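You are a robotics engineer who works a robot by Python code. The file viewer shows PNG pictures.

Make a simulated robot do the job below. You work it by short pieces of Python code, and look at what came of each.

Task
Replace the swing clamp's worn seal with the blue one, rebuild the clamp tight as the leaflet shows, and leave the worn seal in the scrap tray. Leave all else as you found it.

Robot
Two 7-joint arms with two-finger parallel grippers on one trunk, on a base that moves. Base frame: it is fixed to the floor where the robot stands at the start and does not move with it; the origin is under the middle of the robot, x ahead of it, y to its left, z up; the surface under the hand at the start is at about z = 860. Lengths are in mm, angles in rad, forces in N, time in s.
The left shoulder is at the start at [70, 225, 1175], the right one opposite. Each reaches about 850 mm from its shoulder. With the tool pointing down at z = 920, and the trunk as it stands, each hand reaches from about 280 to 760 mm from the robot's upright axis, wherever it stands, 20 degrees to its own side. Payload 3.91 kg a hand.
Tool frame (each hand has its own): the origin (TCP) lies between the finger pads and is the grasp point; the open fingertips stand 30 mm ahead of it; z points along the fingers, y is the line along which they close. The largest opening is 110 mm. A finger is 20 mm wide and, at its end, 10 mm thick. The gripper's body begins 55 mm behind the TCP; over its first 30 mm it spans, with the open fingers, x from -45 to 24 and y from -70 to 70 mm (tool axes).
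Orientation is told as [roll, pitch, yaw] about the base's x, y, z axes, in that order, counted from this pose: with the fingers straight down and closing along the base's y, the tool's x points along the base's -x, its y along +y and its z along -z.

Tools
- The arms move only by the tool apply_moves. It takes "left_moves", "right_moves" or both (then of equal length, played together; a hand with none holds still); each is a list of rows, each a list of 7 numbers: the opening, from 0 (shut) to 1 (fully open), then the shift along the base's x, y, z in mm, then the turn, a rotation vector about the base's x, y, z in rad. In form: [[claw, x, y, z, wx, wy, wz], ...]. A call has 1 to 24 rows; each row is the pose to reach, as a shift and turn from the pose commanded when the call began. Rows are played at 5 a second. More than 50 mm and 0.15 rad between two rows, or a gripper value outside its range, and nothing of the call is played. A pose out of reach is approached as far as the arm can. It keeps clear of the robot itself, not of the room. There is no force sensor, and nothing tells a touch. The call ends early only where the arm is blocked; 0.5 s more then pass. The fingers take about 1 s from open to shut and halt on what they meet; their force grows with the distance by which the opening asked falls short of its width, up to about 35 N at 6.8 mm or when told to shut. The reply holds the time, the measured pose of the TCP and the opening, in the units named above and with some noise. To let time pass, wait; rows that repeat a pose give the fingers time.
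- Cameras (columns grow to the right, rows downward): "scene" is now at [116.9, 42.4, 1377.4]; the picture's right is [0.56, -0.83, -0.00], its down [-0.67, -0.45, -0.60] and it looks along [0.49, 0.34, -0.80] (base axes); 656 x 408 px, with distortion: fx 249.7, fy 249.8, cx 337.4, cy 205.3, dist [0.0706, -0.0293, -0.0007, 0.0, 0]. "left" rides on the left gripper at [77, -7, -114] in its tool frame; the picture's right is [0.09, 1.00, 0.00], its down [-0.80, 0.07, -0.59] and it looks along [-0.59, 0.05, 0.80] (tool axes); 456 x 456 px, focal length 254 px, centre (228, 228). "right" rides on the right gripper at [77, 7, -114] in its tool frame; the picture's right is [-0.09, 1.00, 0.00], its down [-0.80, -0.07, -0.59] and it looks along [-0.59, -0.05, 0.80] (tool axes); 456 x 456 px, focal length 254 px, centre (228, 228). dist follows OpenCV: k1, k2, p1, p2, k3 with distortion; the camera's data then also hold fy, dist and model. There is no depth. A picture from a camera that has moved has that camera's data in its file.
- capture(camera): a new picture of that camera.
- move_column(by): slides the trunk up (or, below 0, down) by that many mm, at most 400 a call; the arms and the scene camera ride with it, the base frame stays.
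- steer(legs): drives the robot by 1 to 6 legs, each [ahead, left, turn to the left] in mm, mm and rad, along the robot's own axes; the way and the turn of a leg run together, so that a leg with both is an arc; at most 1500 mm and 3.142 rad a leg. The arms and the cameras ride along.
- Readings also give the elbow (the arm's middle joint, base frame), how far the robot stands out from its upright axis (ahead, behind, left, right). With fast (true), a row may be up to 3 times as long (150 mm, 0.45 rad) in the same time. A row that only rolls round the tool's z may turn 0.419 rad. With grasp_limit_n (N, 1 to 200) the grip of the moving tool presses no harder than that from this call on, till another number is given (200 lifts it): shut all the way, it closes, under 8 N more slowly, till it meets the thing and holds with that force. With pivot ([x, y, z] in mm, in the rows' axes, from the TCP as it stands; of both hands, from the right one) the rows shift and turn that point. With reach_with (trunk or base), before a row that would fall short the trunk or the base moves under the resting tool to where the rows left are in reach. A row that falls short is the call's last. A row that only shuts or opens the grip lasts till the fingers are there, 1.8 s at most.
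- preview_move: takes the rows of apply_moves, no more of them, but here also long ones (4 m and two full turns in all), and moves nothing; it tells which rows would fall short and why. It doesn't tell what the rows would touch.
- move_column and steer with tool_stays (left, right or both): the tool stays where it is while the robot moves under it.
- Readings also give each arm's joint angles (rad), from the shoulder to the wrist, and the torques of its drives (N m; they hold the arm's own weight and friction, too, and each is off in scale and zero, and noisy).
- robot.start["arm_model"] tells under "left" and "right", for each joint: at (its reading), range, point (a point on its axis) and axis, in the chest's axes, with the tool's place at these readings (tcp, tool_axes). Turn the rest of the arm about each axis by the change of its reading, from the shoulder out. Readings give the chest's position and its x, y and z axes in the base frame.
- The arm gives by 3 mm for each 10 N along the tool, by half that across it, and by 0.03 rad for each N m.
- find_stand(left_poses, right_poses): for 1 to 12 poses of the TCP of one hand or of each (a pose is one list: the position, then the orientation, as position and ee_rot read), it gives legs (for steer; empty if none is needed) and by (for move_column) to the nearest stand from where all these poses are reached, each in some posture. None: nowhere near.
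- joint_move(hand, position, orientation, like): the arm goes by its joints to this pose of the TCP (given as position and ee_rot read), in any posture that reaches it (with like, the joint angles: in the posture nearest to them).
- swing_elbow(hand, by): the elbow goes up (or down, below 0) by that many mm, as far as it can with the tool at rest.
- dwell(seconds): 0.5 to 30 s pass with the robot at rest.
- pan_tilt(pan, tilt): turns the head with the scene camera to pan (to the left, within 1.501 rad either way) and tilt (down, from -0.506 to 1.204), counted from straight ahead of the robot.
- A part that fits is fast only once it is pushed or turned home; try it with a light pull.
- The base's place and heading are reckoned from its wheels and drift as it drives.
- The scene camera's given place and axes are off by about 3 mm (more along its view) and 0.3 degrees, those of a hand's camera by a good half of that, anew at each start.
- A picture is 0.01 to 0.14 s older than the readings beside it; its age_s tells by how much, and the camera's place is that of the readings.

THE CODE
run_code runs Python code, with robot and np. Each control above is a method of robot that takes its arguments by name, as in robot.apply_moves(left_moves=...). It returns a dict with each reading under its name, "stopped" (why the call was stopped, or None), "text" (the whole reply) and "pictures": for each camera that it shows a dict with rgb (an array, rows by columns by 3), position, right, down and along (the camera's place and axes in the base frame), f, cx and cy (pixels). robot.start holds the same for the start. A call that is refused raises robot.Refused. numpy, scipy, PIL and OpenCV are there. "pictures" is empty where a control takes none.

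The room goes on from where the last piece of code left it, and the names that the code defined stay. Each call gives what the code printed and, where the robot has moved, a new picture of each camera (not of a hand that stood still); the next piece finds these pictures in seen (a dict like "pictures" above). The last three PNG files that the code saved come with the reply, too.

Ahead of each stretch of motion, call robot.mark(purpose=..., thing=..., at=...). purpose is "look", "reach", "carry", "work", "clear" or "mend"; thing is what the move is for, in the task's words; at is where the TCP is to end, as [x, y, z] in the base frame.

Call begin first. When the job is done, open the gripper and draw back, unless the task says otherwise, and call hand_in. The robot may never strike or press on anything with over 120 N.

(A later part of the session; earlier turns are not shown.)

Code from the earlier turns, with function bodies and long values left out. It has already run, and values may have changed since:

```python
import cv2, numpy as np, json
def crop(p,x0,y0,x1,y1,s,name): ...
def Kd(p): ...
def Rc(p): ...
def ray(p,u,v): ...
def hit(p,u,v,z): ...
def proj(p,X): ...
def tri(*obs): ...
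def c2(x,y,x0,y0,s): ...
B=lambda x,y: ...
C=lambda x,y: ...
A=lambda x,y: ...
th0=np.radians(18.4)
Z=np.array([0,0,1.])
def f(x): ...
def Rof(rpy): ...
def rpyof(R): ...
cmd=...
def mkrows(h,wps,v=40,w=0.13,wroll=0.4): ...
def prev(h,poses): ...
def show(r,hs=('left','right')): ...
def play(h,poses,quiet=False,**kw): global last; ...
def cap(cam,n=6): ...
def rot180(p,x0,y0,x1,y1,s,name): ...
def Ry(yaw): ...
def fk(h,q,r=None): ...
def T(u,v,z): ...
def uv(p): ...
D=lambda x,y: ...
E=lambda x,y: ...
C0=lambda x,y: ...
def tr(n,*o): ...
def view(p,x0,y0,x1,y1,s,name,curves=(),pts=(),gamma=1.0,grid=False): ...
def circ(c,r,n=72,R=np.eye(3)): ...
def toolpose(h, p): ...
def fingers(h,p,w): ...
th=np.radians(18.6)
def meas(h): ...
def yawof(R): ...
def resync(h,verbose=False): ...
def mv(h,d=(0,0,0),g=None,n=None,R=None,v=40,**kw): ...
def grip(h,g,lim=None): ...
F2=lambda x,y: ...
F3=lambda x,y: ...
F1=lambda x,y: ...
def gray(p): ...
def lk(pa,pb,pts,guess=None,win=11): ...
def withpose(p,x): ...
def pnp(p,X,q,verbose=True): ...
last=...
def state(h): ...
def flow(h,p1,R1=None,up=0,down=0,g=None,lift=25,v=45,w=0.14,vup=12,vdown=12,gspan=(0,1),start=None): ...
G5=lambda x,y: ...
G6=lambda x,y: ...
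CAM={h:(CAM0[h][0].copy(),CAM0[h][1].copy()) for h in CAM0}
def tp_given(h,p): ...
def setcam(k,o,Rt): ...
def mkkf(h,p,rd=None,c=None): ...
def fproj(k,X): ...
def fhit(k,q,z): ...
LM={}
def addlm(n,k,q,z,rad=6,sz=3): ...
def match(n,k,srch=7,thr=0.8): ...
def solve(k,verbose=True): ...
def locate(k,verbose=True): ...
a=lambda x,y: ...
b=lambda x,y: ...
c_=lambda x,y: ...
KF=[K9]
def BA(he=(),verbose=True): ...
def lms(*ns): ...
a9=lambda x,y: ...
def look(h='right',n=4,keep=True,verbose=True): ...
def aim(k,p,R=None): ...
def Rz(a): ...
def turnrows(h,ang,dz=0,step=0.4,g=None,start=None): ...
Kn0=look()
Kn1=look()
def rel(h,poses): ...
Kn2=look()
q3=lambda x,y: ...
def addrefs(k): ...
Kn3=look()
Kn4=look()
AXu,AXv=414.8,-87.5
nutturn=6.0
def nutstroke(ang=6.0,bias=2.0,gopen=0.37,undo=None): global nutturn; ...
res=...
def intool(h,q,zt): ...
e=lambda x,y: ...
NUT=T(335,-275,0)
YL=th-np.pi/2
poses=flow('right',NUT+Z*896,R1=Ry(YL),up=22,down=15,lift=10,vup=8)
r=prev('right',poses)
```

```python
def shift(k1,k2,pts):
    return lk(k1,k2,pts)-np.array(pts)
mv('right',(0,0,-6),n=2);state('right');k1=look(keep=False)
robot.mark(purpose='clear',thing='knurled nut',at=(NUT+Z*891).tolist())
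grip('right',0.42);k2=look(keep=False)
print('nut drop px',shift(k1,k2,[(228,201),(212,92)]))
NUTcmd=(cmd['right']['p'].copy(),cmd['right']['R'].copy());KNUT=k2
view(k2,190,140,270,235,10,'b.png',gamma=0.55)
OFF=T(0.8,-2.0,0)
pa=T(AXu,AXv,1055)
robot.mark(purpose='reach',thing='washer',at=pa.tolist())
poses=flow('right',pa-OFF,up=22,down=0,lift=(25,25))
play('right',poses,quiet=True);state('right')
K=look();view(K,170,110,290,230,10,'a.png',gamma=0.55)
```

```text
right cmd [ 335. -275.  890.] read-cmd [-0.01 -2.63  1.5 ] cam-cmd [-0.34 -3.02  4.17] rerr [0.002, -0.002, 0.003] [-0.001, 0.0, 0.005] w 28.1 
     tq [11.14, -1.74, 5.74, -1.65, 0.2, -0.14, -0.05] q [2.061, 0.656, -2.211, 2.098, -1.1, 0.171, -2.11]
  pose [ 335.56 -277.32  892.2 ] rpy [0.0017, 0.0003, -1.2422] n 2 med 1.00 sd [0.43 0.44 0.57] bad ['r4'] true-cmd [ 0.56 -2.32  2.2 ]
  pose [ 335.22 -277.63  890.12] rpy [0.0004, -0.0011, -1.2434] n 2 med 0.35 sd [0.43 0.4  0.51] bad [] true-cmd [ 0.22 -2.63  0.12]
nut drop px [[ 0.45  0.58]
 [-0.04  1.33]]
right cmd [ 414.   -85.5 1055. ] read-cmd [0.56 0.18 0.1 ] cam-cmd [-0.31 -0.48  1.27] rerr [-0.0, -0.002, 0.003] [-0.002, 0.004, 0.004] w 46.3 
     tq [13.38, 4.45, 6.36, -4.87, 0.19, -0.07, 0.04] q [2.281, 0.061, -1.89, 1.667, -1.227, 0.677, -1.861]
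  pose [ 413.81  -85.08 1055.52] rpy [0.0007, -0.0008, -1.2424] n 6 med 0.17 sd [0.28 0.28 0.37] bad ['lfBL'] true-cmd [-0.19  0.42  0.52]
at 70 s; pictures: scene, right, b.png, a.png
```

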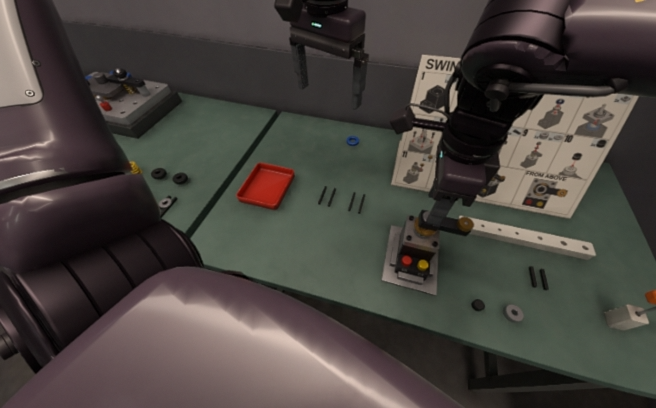

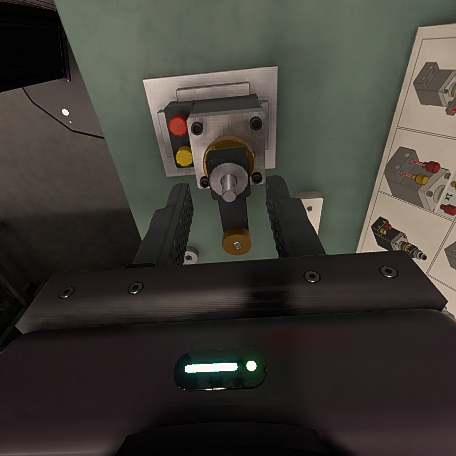

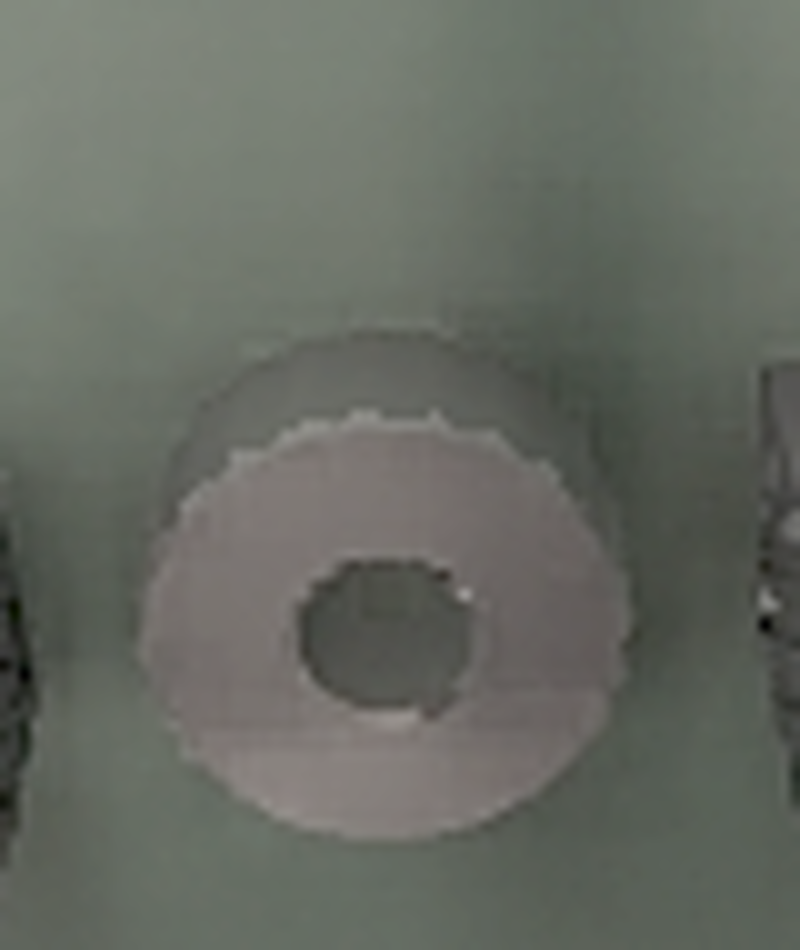

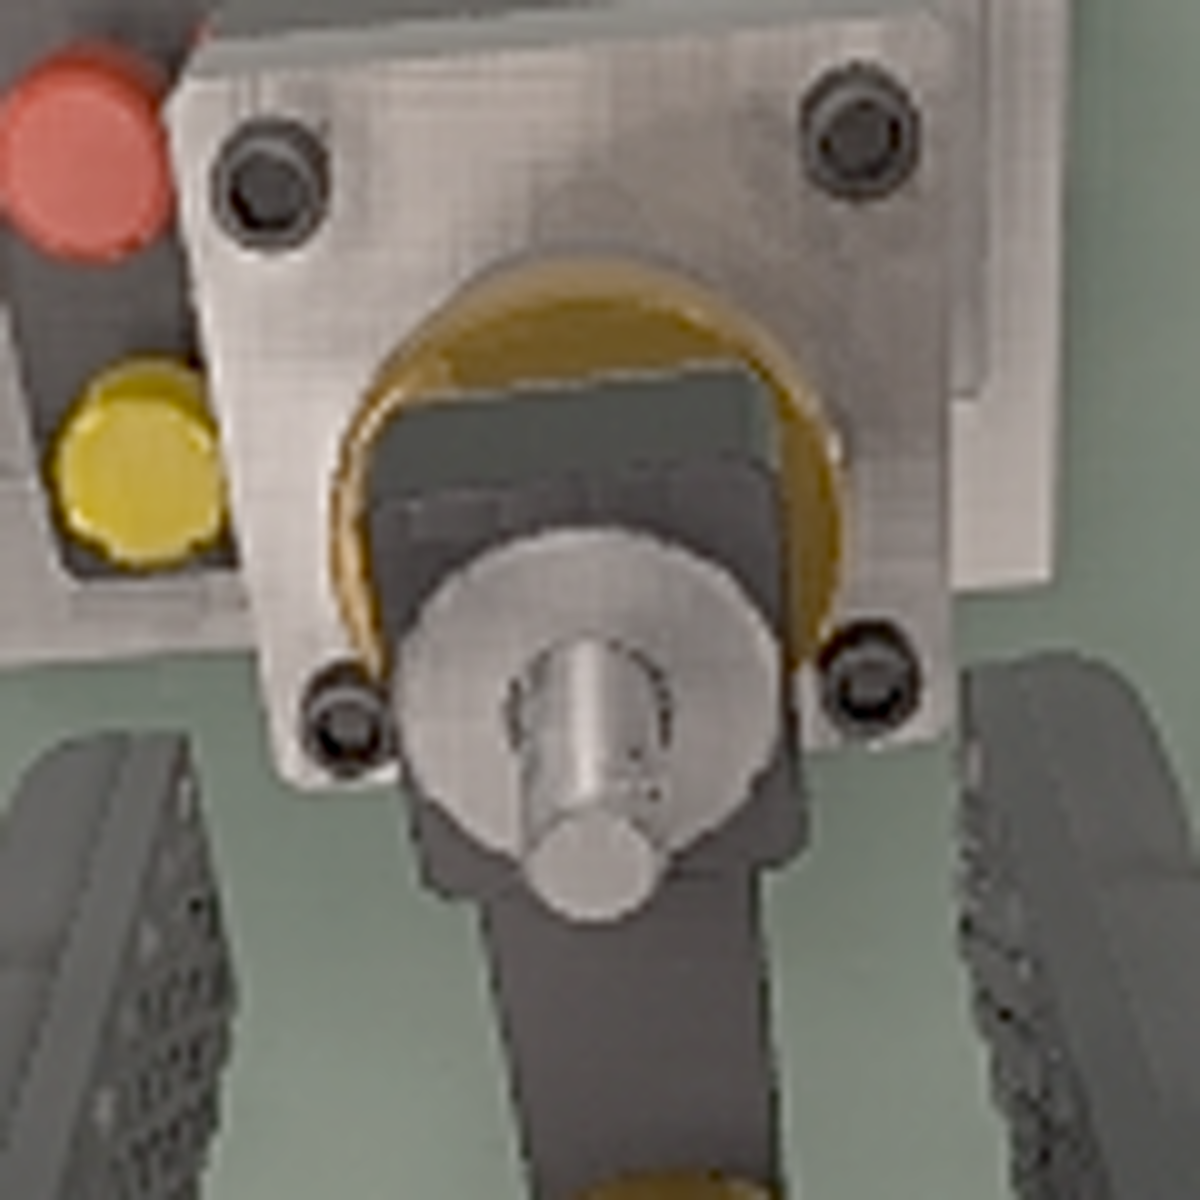

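```python
addrefs(K)
def rect(c,hu,hv,z,ang=0):
    R=Rz(th0+ang);return np.array([T(c[0],c[1],z)+R@np.array([a*hu,b*hv,0]) for a,b in((1,1),(1,-1),(-1,-1),(-1,1),(1,1))])
e=lambda x,y:np.array(c2(x,y,170,110,10))
for z in(994,996,998,1000,1002):
    P_=fhit(K,np.array([e(585,527),e(397,705),e(786,680),e(585,480),e(428,885),e(806,845),e(503,715),e(675,705)]),z)
    print(z,np.array([uv(p)[:2] for p in P_]).ravel())
for z in(1019,1020,1021,1022): print(z,uv(fhit(K,e(592,866),z)[0]))
ar=np.radians(3.4)
cs=[rect((AXu,AXv),16,16,997,ar),rect((AXu,AXv),16,16,981,ar),circ(T(AXu,AXv,1000),15),circ(T(AXu,AXv,1020.5),4.2)]
view(K,170,110,290,230,10,'a.png',cs,gamma=0.55)
view(Kn3,170,110,290,230,10,'b.png',cs,gamma=0.5)
view(res[1],170,110,290,230,10,'c.png',cs,gamma=0.5)
```

```text
994 [ 415.15  -77.13  399.98  -89.86  429.13  -90.22  415.43  -73.66  400.49 -105.38  430.21 -104.27  407.82  -91.33  420.76  -91.57]
996 [ 415.21  -76.33  400.21  -88.91  429.03  -89.27  415.49  -72.9   400.71 -104.26  430.09 -103.16  407.96  -90.36  420.75  -90.6 ]
998 [ 415.27  -75.53  400.44  -87.97  428.93  -88.32  415.55  -72.14  400.94 -103.13  429.98 -102.05  408.1   -89.4   420.75  -89.64]
1000 [ 415.33  -74.73  400.68  -87.02  428.83  -87.37  415.6   -71.38  401.17 -102.01  429.87 -100.93  408.25  -88.44  420.74  -88.67]
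1002 [ 415.39  -73.92  400.91  -86.07  428.73  -86.42  415.66  -70.62  401.39 -100.89  429.76  -99.82  408.39  -87.47  420.74  -87.7 ]
1019 [ 414.45  -90.78 1019.  ]
1020 [ 414.49  -90.23 1020.  ]
1021 [ 414.53  -89.67 1021.  ]
1022 [ 414.57  -89.11 1022.  ]
at 70 s; pictures: a.png, b.png, c.png
```

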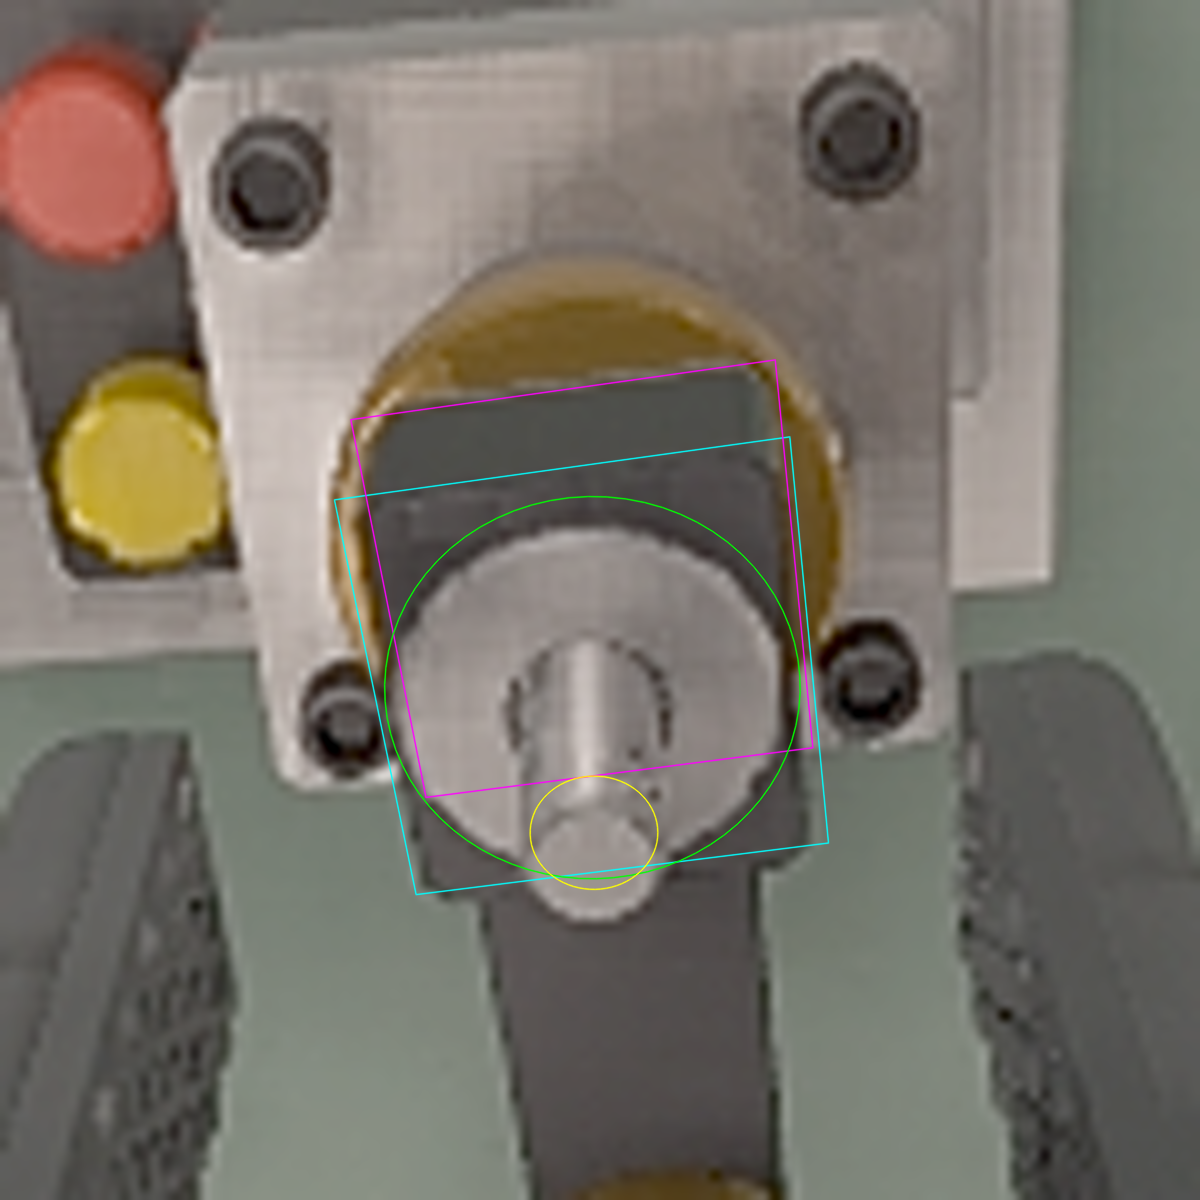

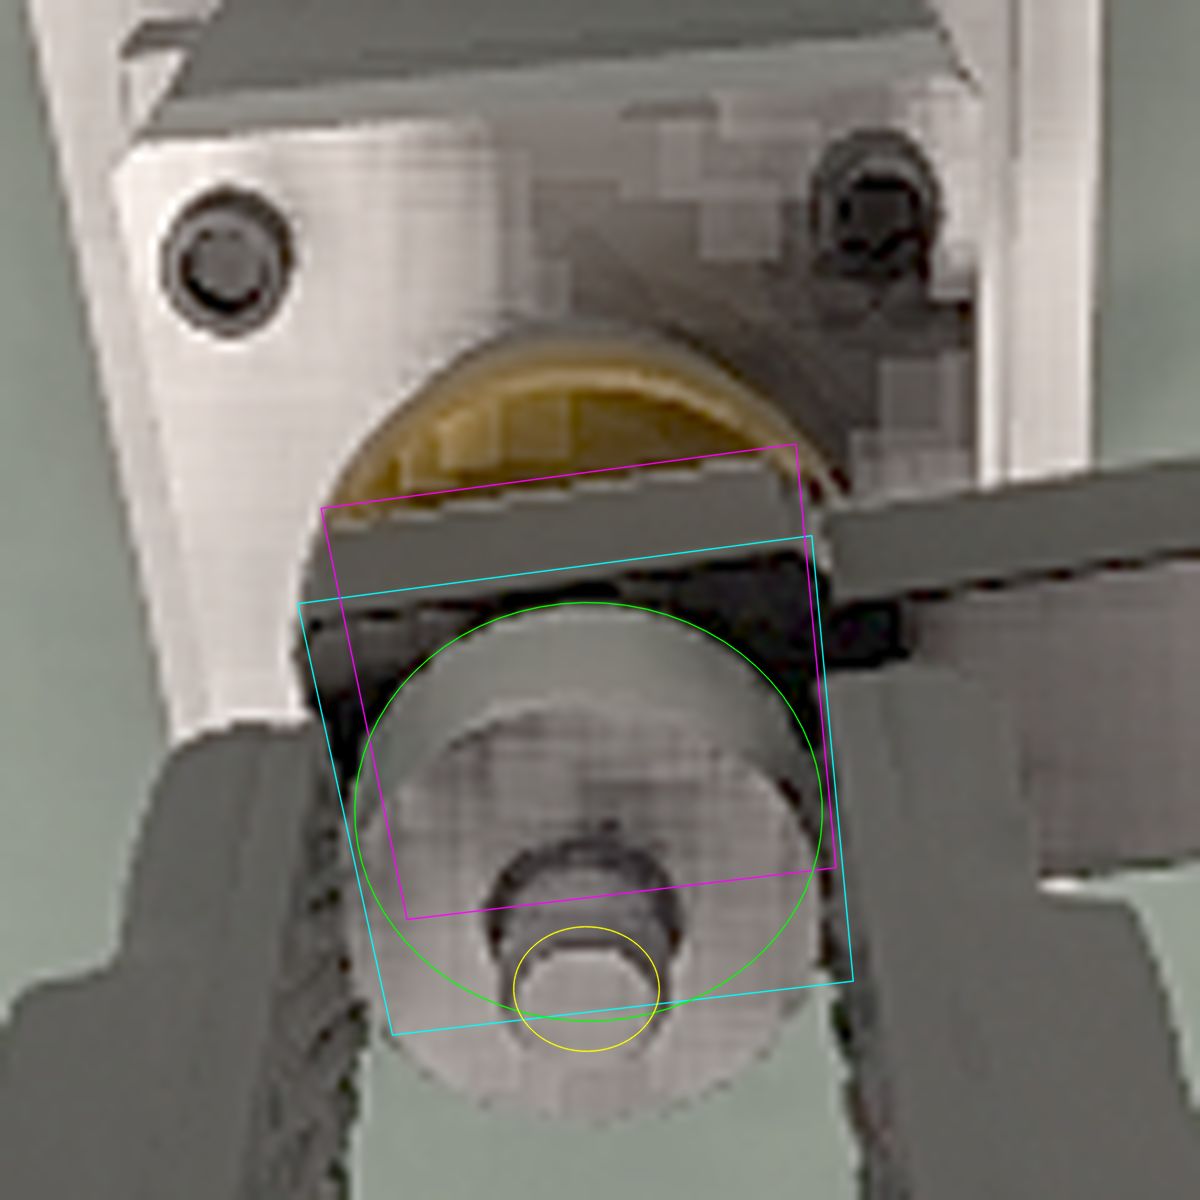

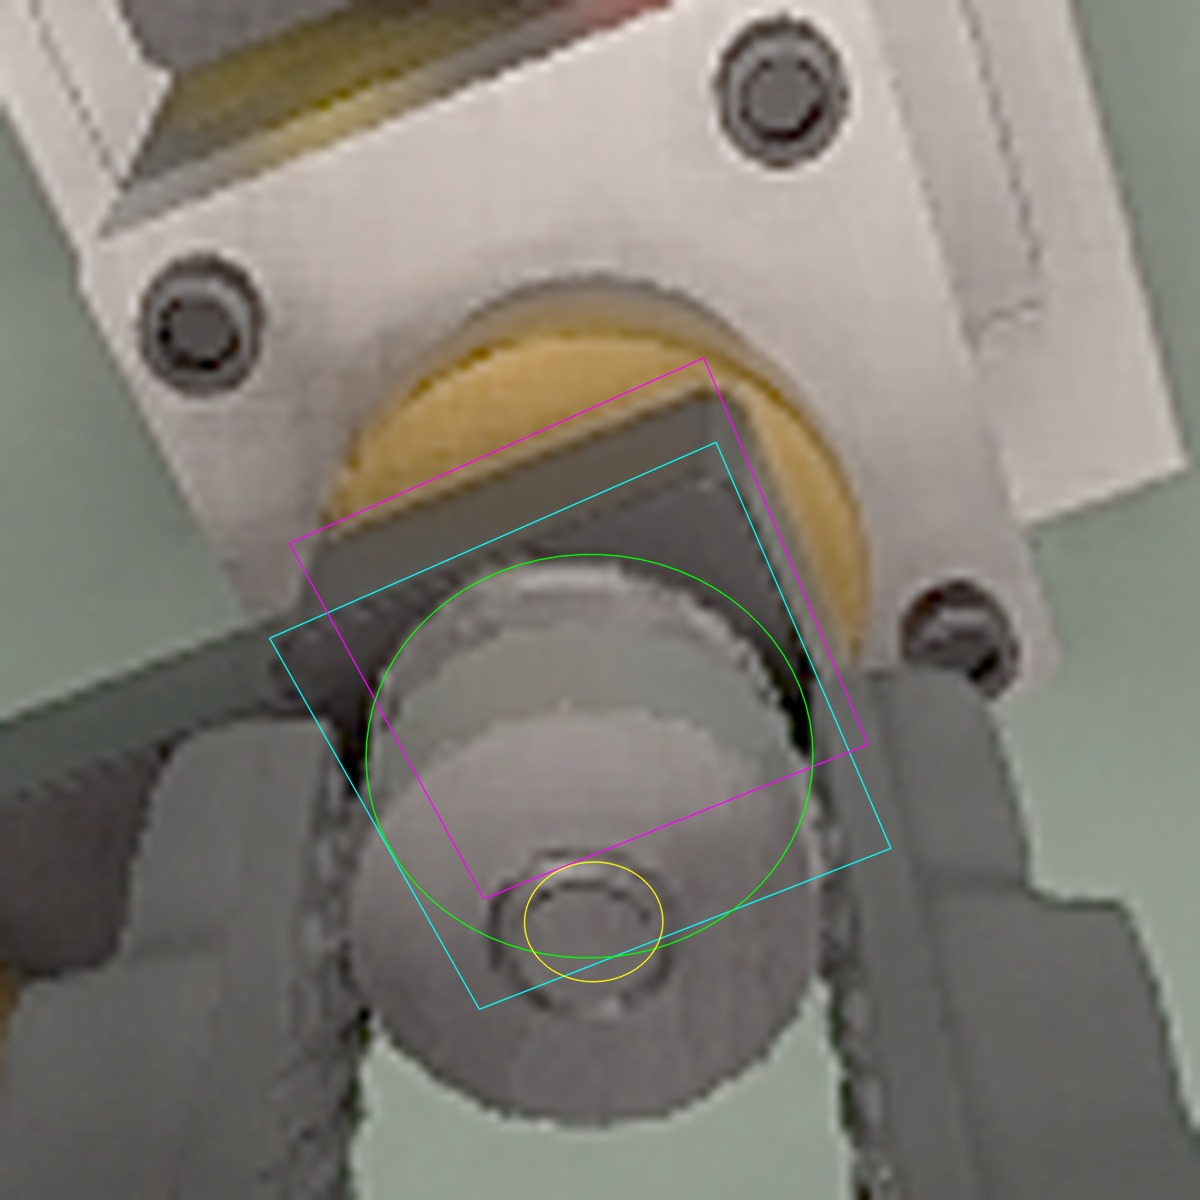

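```python
def ftri(*obs):
    A=np.zeros((3,3));b=np.zeros(3)
    for k,q in obs:
        r=fhit(k,np.array(q,float),0)[0]-k['position'];r/=np.linalg.norm(r);M=np.eye(3)-np.outer(r,r);A+=M;b+=M@k['position']
    X=np.linalg.solve(A,b);print(uv(X),np.array([fproj(k,X)[0]-q for k,q in obs]).ravel());return X
n10=lambda x,y:c2(x,y,190,160,10)
print('rod');ftri((Kn0,c2(538,724,190,160,14)),(Kn2,n10(383,510)),(Kn3,n10(385,507)),(Kn4,n10(386,507)))
print('nut hole');ftri((Kn0,c2(535,585,190,160,14)),(Kn2,n10(384,417)),(Kn3,n10(384,415)),(Kn4,n10(386,415)))
ar=np.radians(3.4)
for zt in (997,999):
  cs=[rect((414.8,-88.0),15,16,zt,ar)]
cs=[rect((414.8,-88.0),15,16,997,ar),rect((414.8,-88.0),15,16,999,ar)]
view(Kn1,180,145,280,200,12,'a.png',cs,gamma=0.5)
view(Kn3,180,145,280,200,12,'b.png',cs,gamma=0.5)
view(Kn4,180,145,280,200,12,'c.png',cs,gamma=0.5)
```

```text
rod
[ 414.91  -87.68 1022.75] [ 0.34 -0.04 -0.66 -0.05  0.37  0.14 -0.51 -0.04]
nut hole
[ 414.84  -87.65 1012.16] [ 0.53  0.29 -0.53 -0.23  0.52  0.14 -0.66 -0.19]
at 70 s; pictures: a.png, b.png, c.png
```

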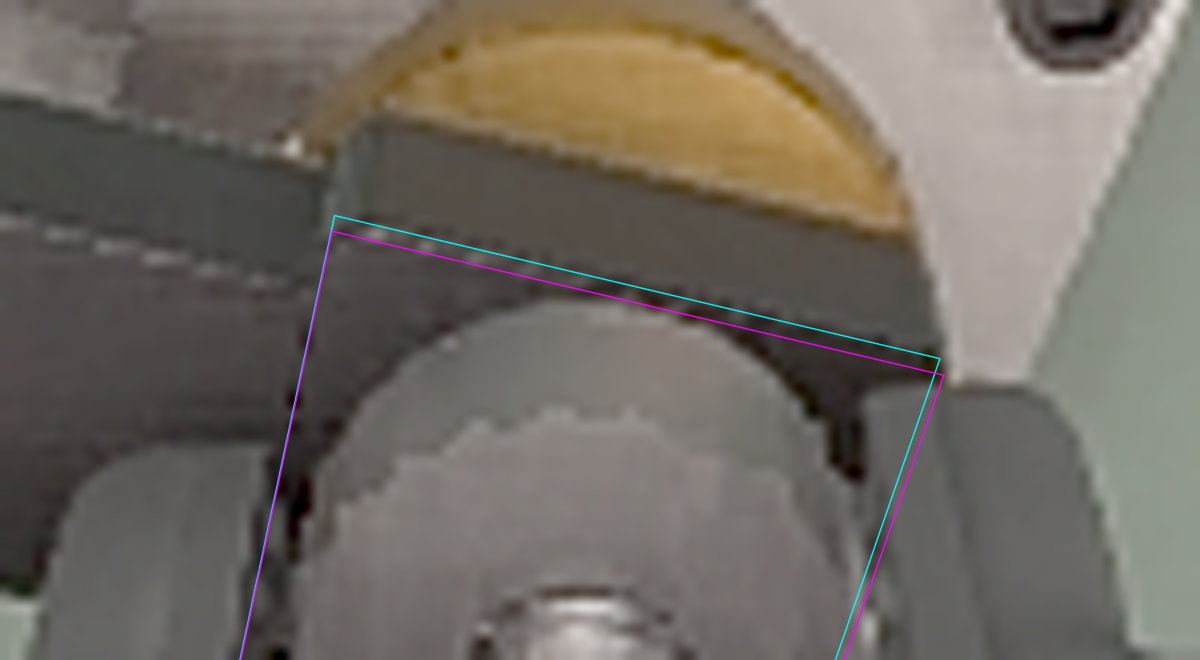

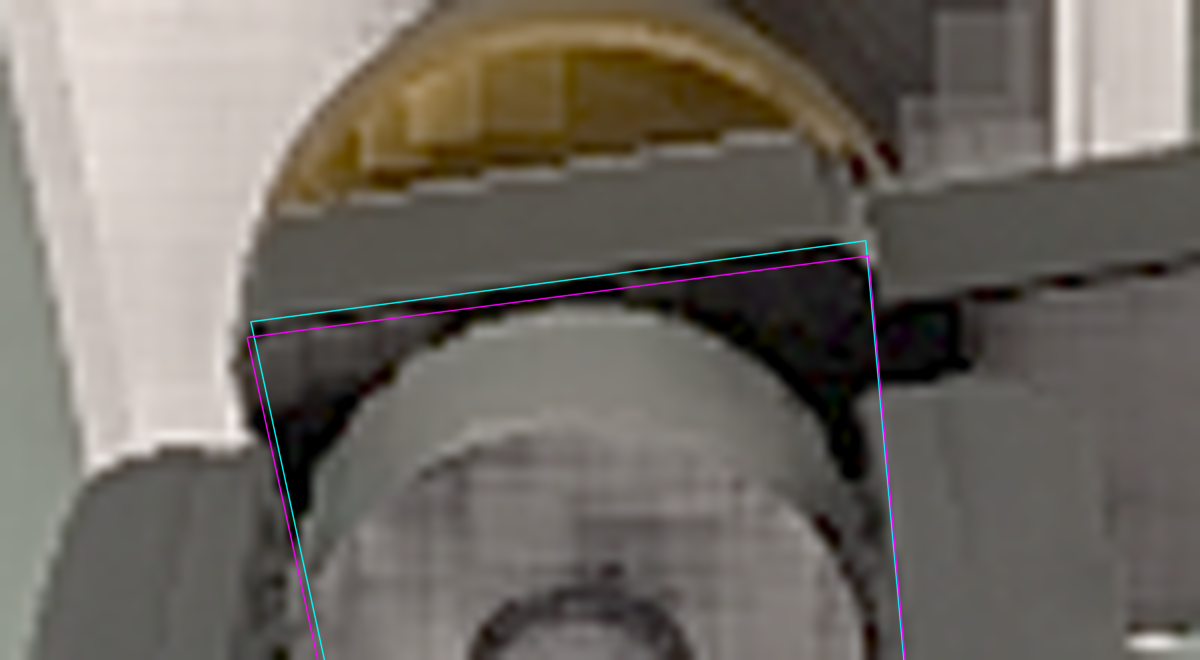

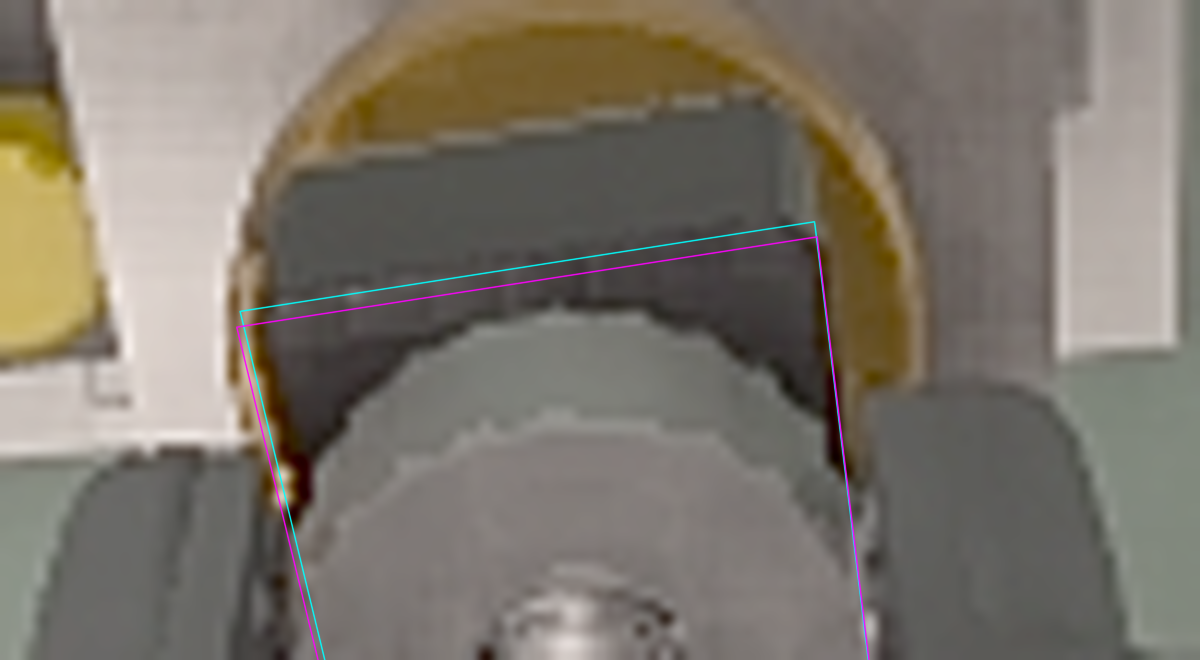

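```python
def goto(h,k,p,R=None,g=None,n=None,v=12,**kw):
    pc,Rcm=aim(k,p,R);wp=dict(p=pc,v=v)
    if Rcm is not None: wp['R']=Rcm
    if g is not None: wp['g']=g
    if n: wp['n']=n
    return play(h,mkrows(h,[wp]),quiet=True,**kw)
pw=T(414.8,-88.3,1027.7)
robot.mark(purpose='reach',thing='washer',at=pw.tolist())
goto('right',K,pw,Ry(YL));state('right')
K=look(n=6);view(K,170,110,290,230,10,'a.png',gamma=0.55)
print(solve(K,False))
```

```text
right cmd [ 414.99  -88.72 1027.18] read-cmd [ 0.75 -0.68 -1.38] cam-cmd [ 1.6  -2.94  1.06] rerr [-0.001, -0.003, 0.007] [-0.004, 0.001, 0.009] w 46.3 
     tq [13.15, 4.32, 6.37, -4.39, 0.14, -0.04, 0.04] q [2.227, 0.068, -1.918, 1.691, -1.19, 0.611, -1.845]
  pose [ 415.81  -89.63 1026.92] rpy [0.0017, -0.0014, -1.2412] n 6 med 0.18 sd [0.23 0.24 0.32] bad ['lfBL'] true-cmd [ 0.82 -0.91 -0.26]
{'pFR': np.float64(0.17304794706856153), 'pFL': np.float64(0.07921737833831162), 'pBL': np.float64(0.31905612948916906), 'sFL': np.float64(0.165075553337931), 'pBR': np.float64(0.17890801234390016), 'lfBL': np.float64(1.8860688658768814)}
at 71 s; pictures: scene, right, a.png
```

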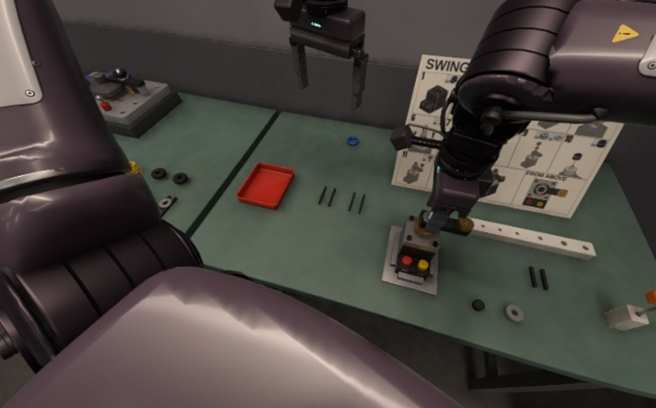

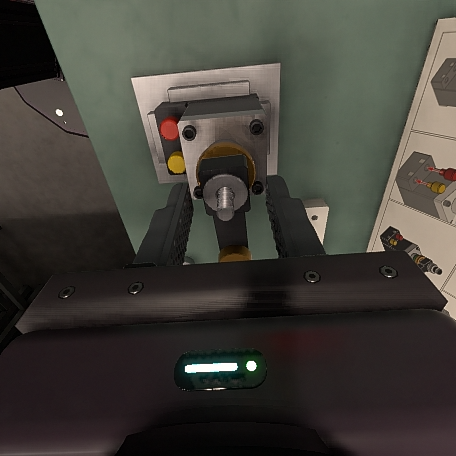

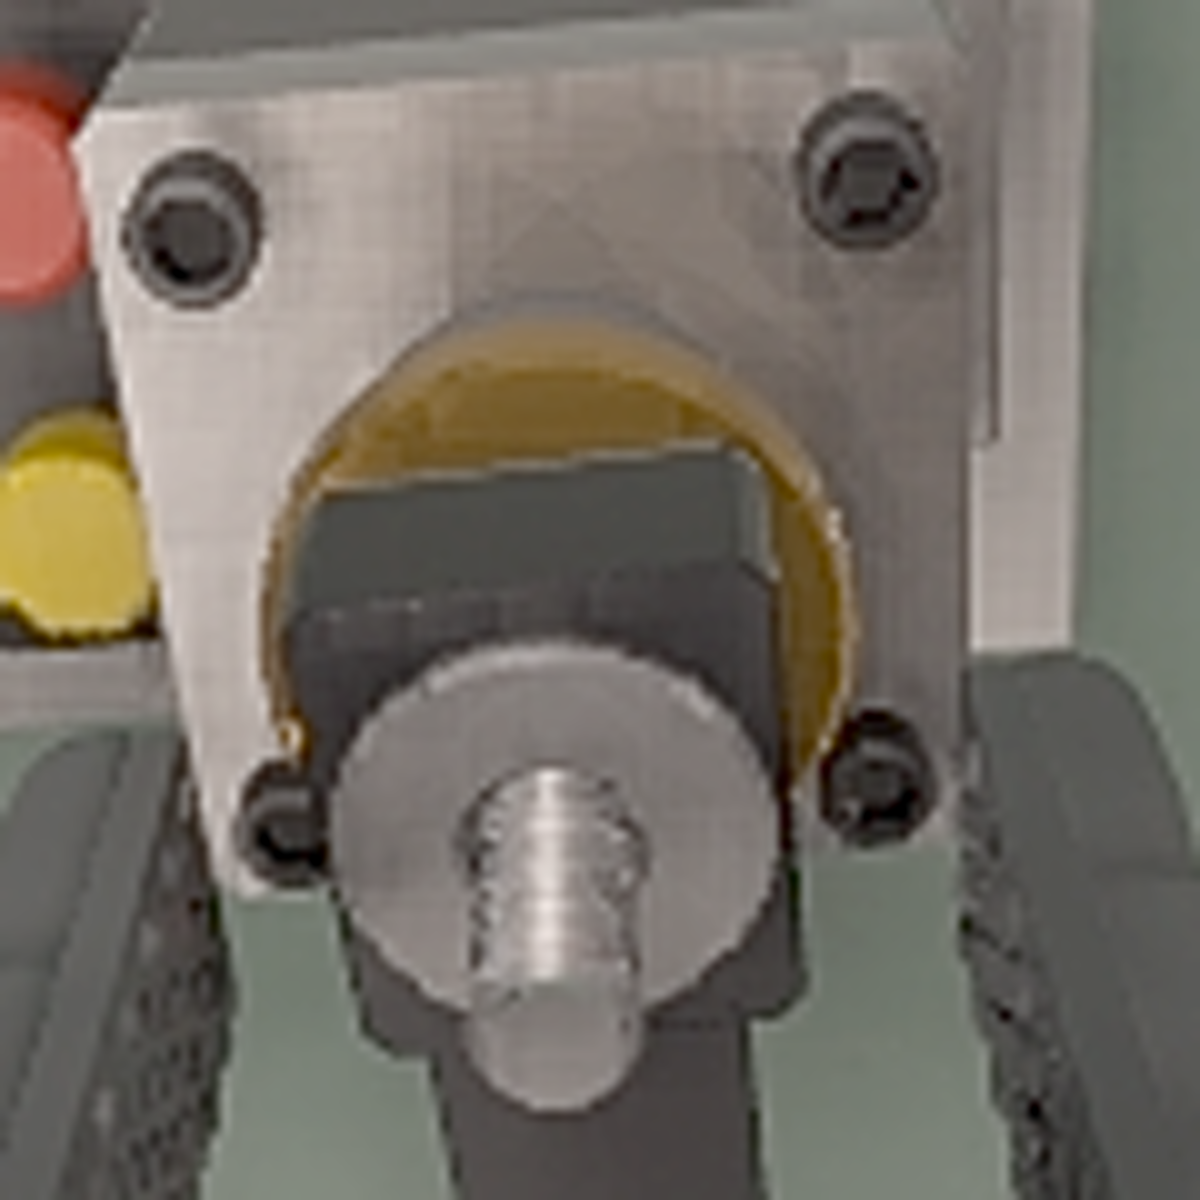

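```python
LM['lfBL']['on']=False
for k_ in KF: k_['obs'].pop('lfBL',None)
solve(K)
pc,_=aim(K,pw+Z*0.1)
play('right',[(pc,cmd['right']['R'],cmd['right']['g'])],quiet=True);Kw=look(keep=False)
if abs(Kw['o'][2]-1027.7)<0.45:
    grip('right',0,12);state('right');Kw=look(keep=False)
view(Kw,170,130,290,230,10,'a.png',gamma=0.55)
```

```text
pose [ 415.81  -89.68 1026.8 ] rpy [0.0014, -0.0015, -1.2422] n 5 med 0.20 sd [0.24 0.24 0.36] bad [] true-cmd [ 0.82 -0.96 -0.38]
  pose [ 414.9   -88.83 1028.37] rpy [0.0017, -0.0016, -1.2437] n 6 med 0.10 sd [0.22 0.23 0.32] bad [] true-cmd [ 0.92 -1.5   0.18]
at 72 s; pictures: scene, a.png
```

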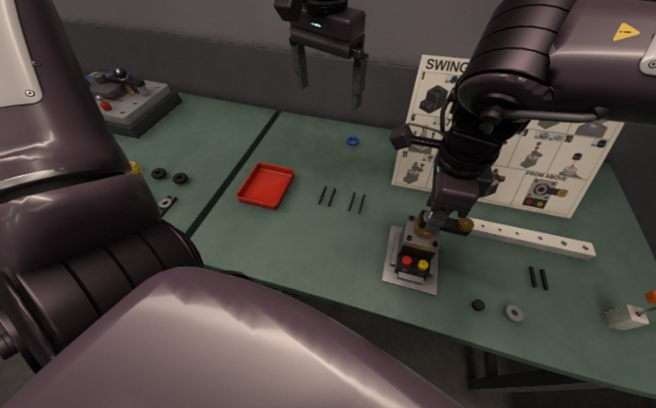

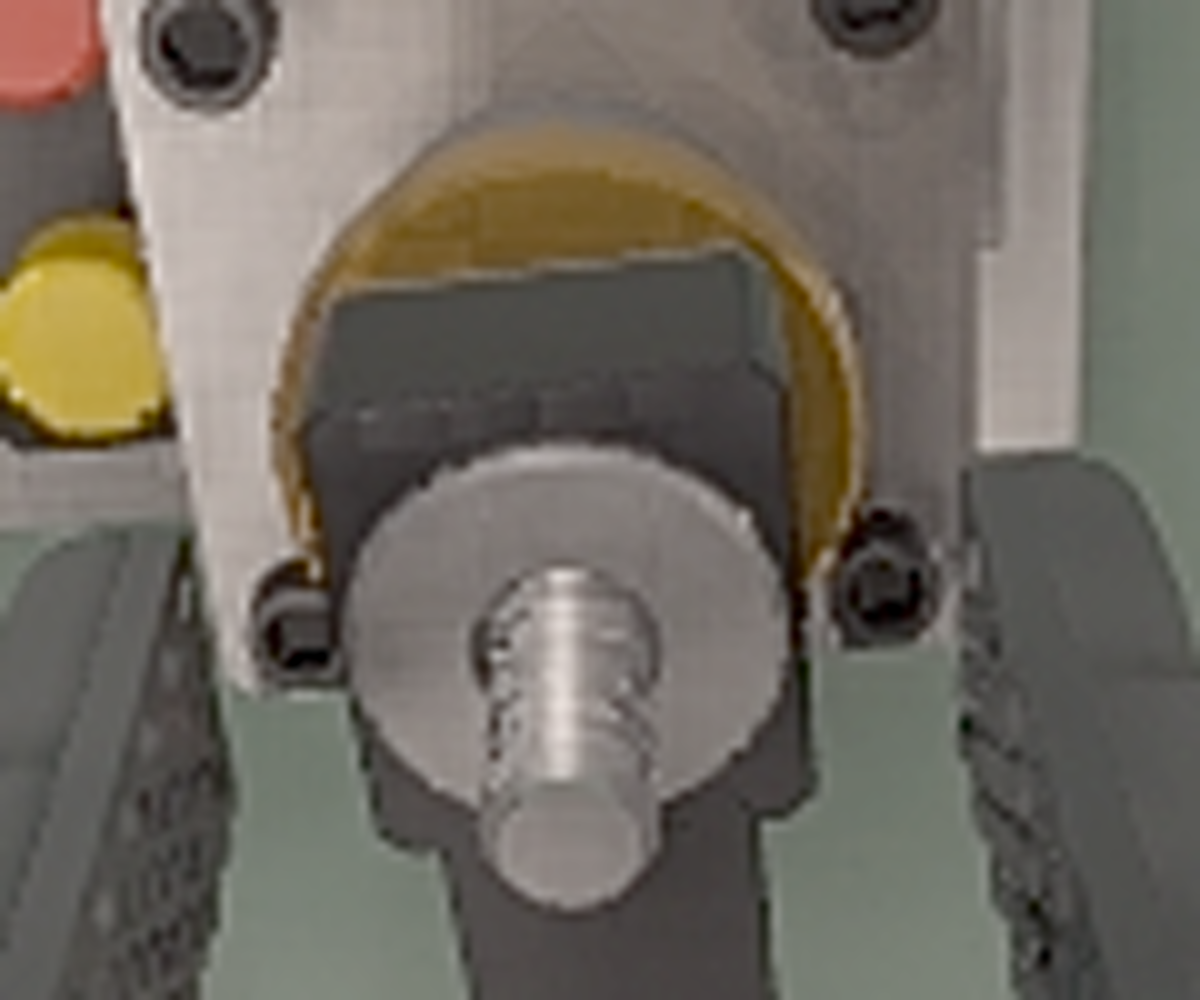

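```python
c=cmd['right'];pc=c['p']+T(-0.6,0.3,-0.6)
play('right',[(pc,c['R'],c['g']),(pc,c['R'],0.0)],quiet=True,grasp_limit_n=12);state('right');Kw=look(keep=False)
view(Kw,170,130,290,230,10,'a.png',gamma=0.55)
```

```text
right cmd [ 413.38  -87.04 1027.58] read-cmd [ 0.81 -1.   -0.88] cam-cmd [ 1.89 -2.12  1.2 ] rerr [0.002, 0.005, 0.001] [0.001, 0.008, -0.0] w 29.9 
     tq [13.41, 3.4, 6.48, -5.04, 0.08, -0.02, -0.02] q [2.227, 0.068, -1.913, 1.689, -1.194, 0.618, -1.836]
  pose [ 414.43  -88.02 1028.27] rpy [-0.0036, 0.0025, -1.2507] n 7 med 0.13 sd [0.23 0.23 0.29] bad [] true-cmd [ 1.05 -0.99  0.69]
at 74 s; pictures: scene, right, a.png
```

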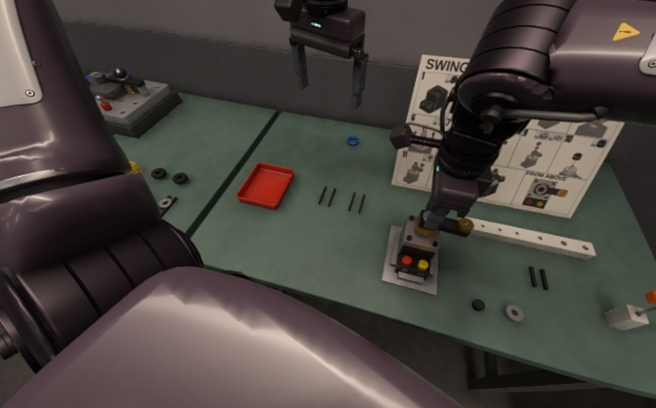

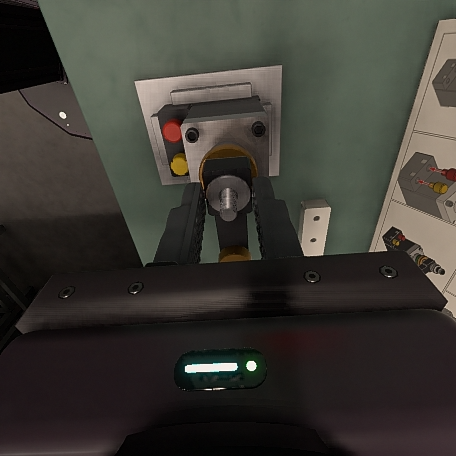

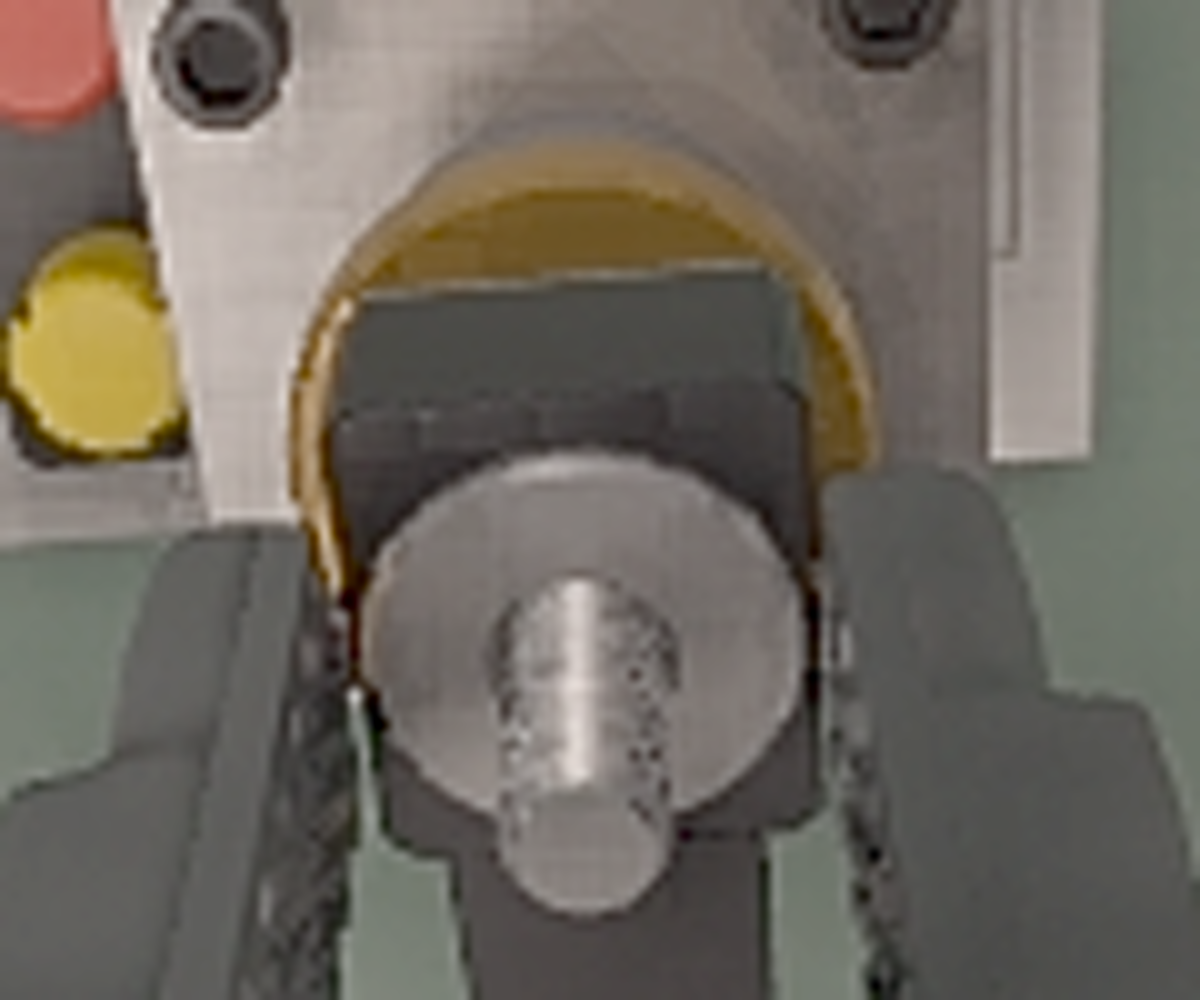

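```python
pg=T(414.5,-93,1014.5)
robot.mark(purpose='reach',thing='clamp arm with its washer',at=pg.tolist())
pc,Rcm=aim(Kw,pg,Ry(YL));c=cmd['right']
play('right',[(c['p'],c['R'],0.35),((c['p']+pc)/2,Rcm,0.35),(pc,Rcm,0.35)],quiet=True)
Ka=look(keep=False)
pc2,_=aim(Ka,pg)
if np.linalg.norm(pc2-pc)<0.8: pc2=pc
play('right',[(pc2,Rcm,0.35),(pc2,Rcm,0.0)] if pc2 is not pc else [(pc2,Rcm,0.0)],quiet=True,grasp_limit_n=200);state('right');Ka=look()
view(Ka,170,130,290,270,9,'a.png',gamma=0.55)
robot.mark(purpose='work',thing='clamp arm with its washer',at=(pg+Z*5).tolist())
mv('right',(0,0,5),n=2);state('right');Kb=look(keep=False)
view(Kb,170,130,290,270,9,'b.png',gamma=0.55)
```

```text
pose [ 413.09  -94.22 1014.37] rpy [0.0034, -0.0052, -1.2414] n 6 med 0.16 sd [0.21 0.21 0.29] bad [] true-cmd [-0.36 -2.21  0.56]
right cmd [ 414.86  -90.79 1013.94] read-cmd [ 0.65 -1.48  0.26] cam-cmd [ 0.68 -2.82  0.55] rerr [-0.003, 0.002, 0.004] [-0.004, 0.004, 0.004] w 29.7 
     tq [13.24, 3.96, 6.16, -4.86, 0.09, -0.06, -0.04] q [2.206, 0.073, -1.93, 1.705, -1.178, 0.581, -1.84]
  pose [ 415.08  -92.9  1014.67] rpy [0.0017, -0.0053, -1.2416] n 7 med 0.15 sd [0.21 0.2  0.27] bad [] true-cmd [ 0.22 -2.11  0.73]
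right cmd [ 414.86  -90.79 1018.94] read-cmd [ 0.4  -1.92  1.36] cam-cmd [-1.14 -2.49  2.28] rerr [-0.002, 0.002, 0.004] [-0.003, 0.002, 0.004] w 29.6 
     tq [14.73, 4.56, 7.25, -5.29, 0.19, -0.19, 0.0] q [2.213, 0.075, -1.925, 1.702, -1.183, 0.592, -1.843]
  pose [ 415.17  -92.43 1019.6 ] rpy [0.0032, -0.0035, -1.2421] n 7 med 0.12 sd [0.21 0.21 0.27] bad [] true-cmd [ 0.31 -1.63  0.67]
at 77 s; pictures: scene, right, a.png, b.png
```

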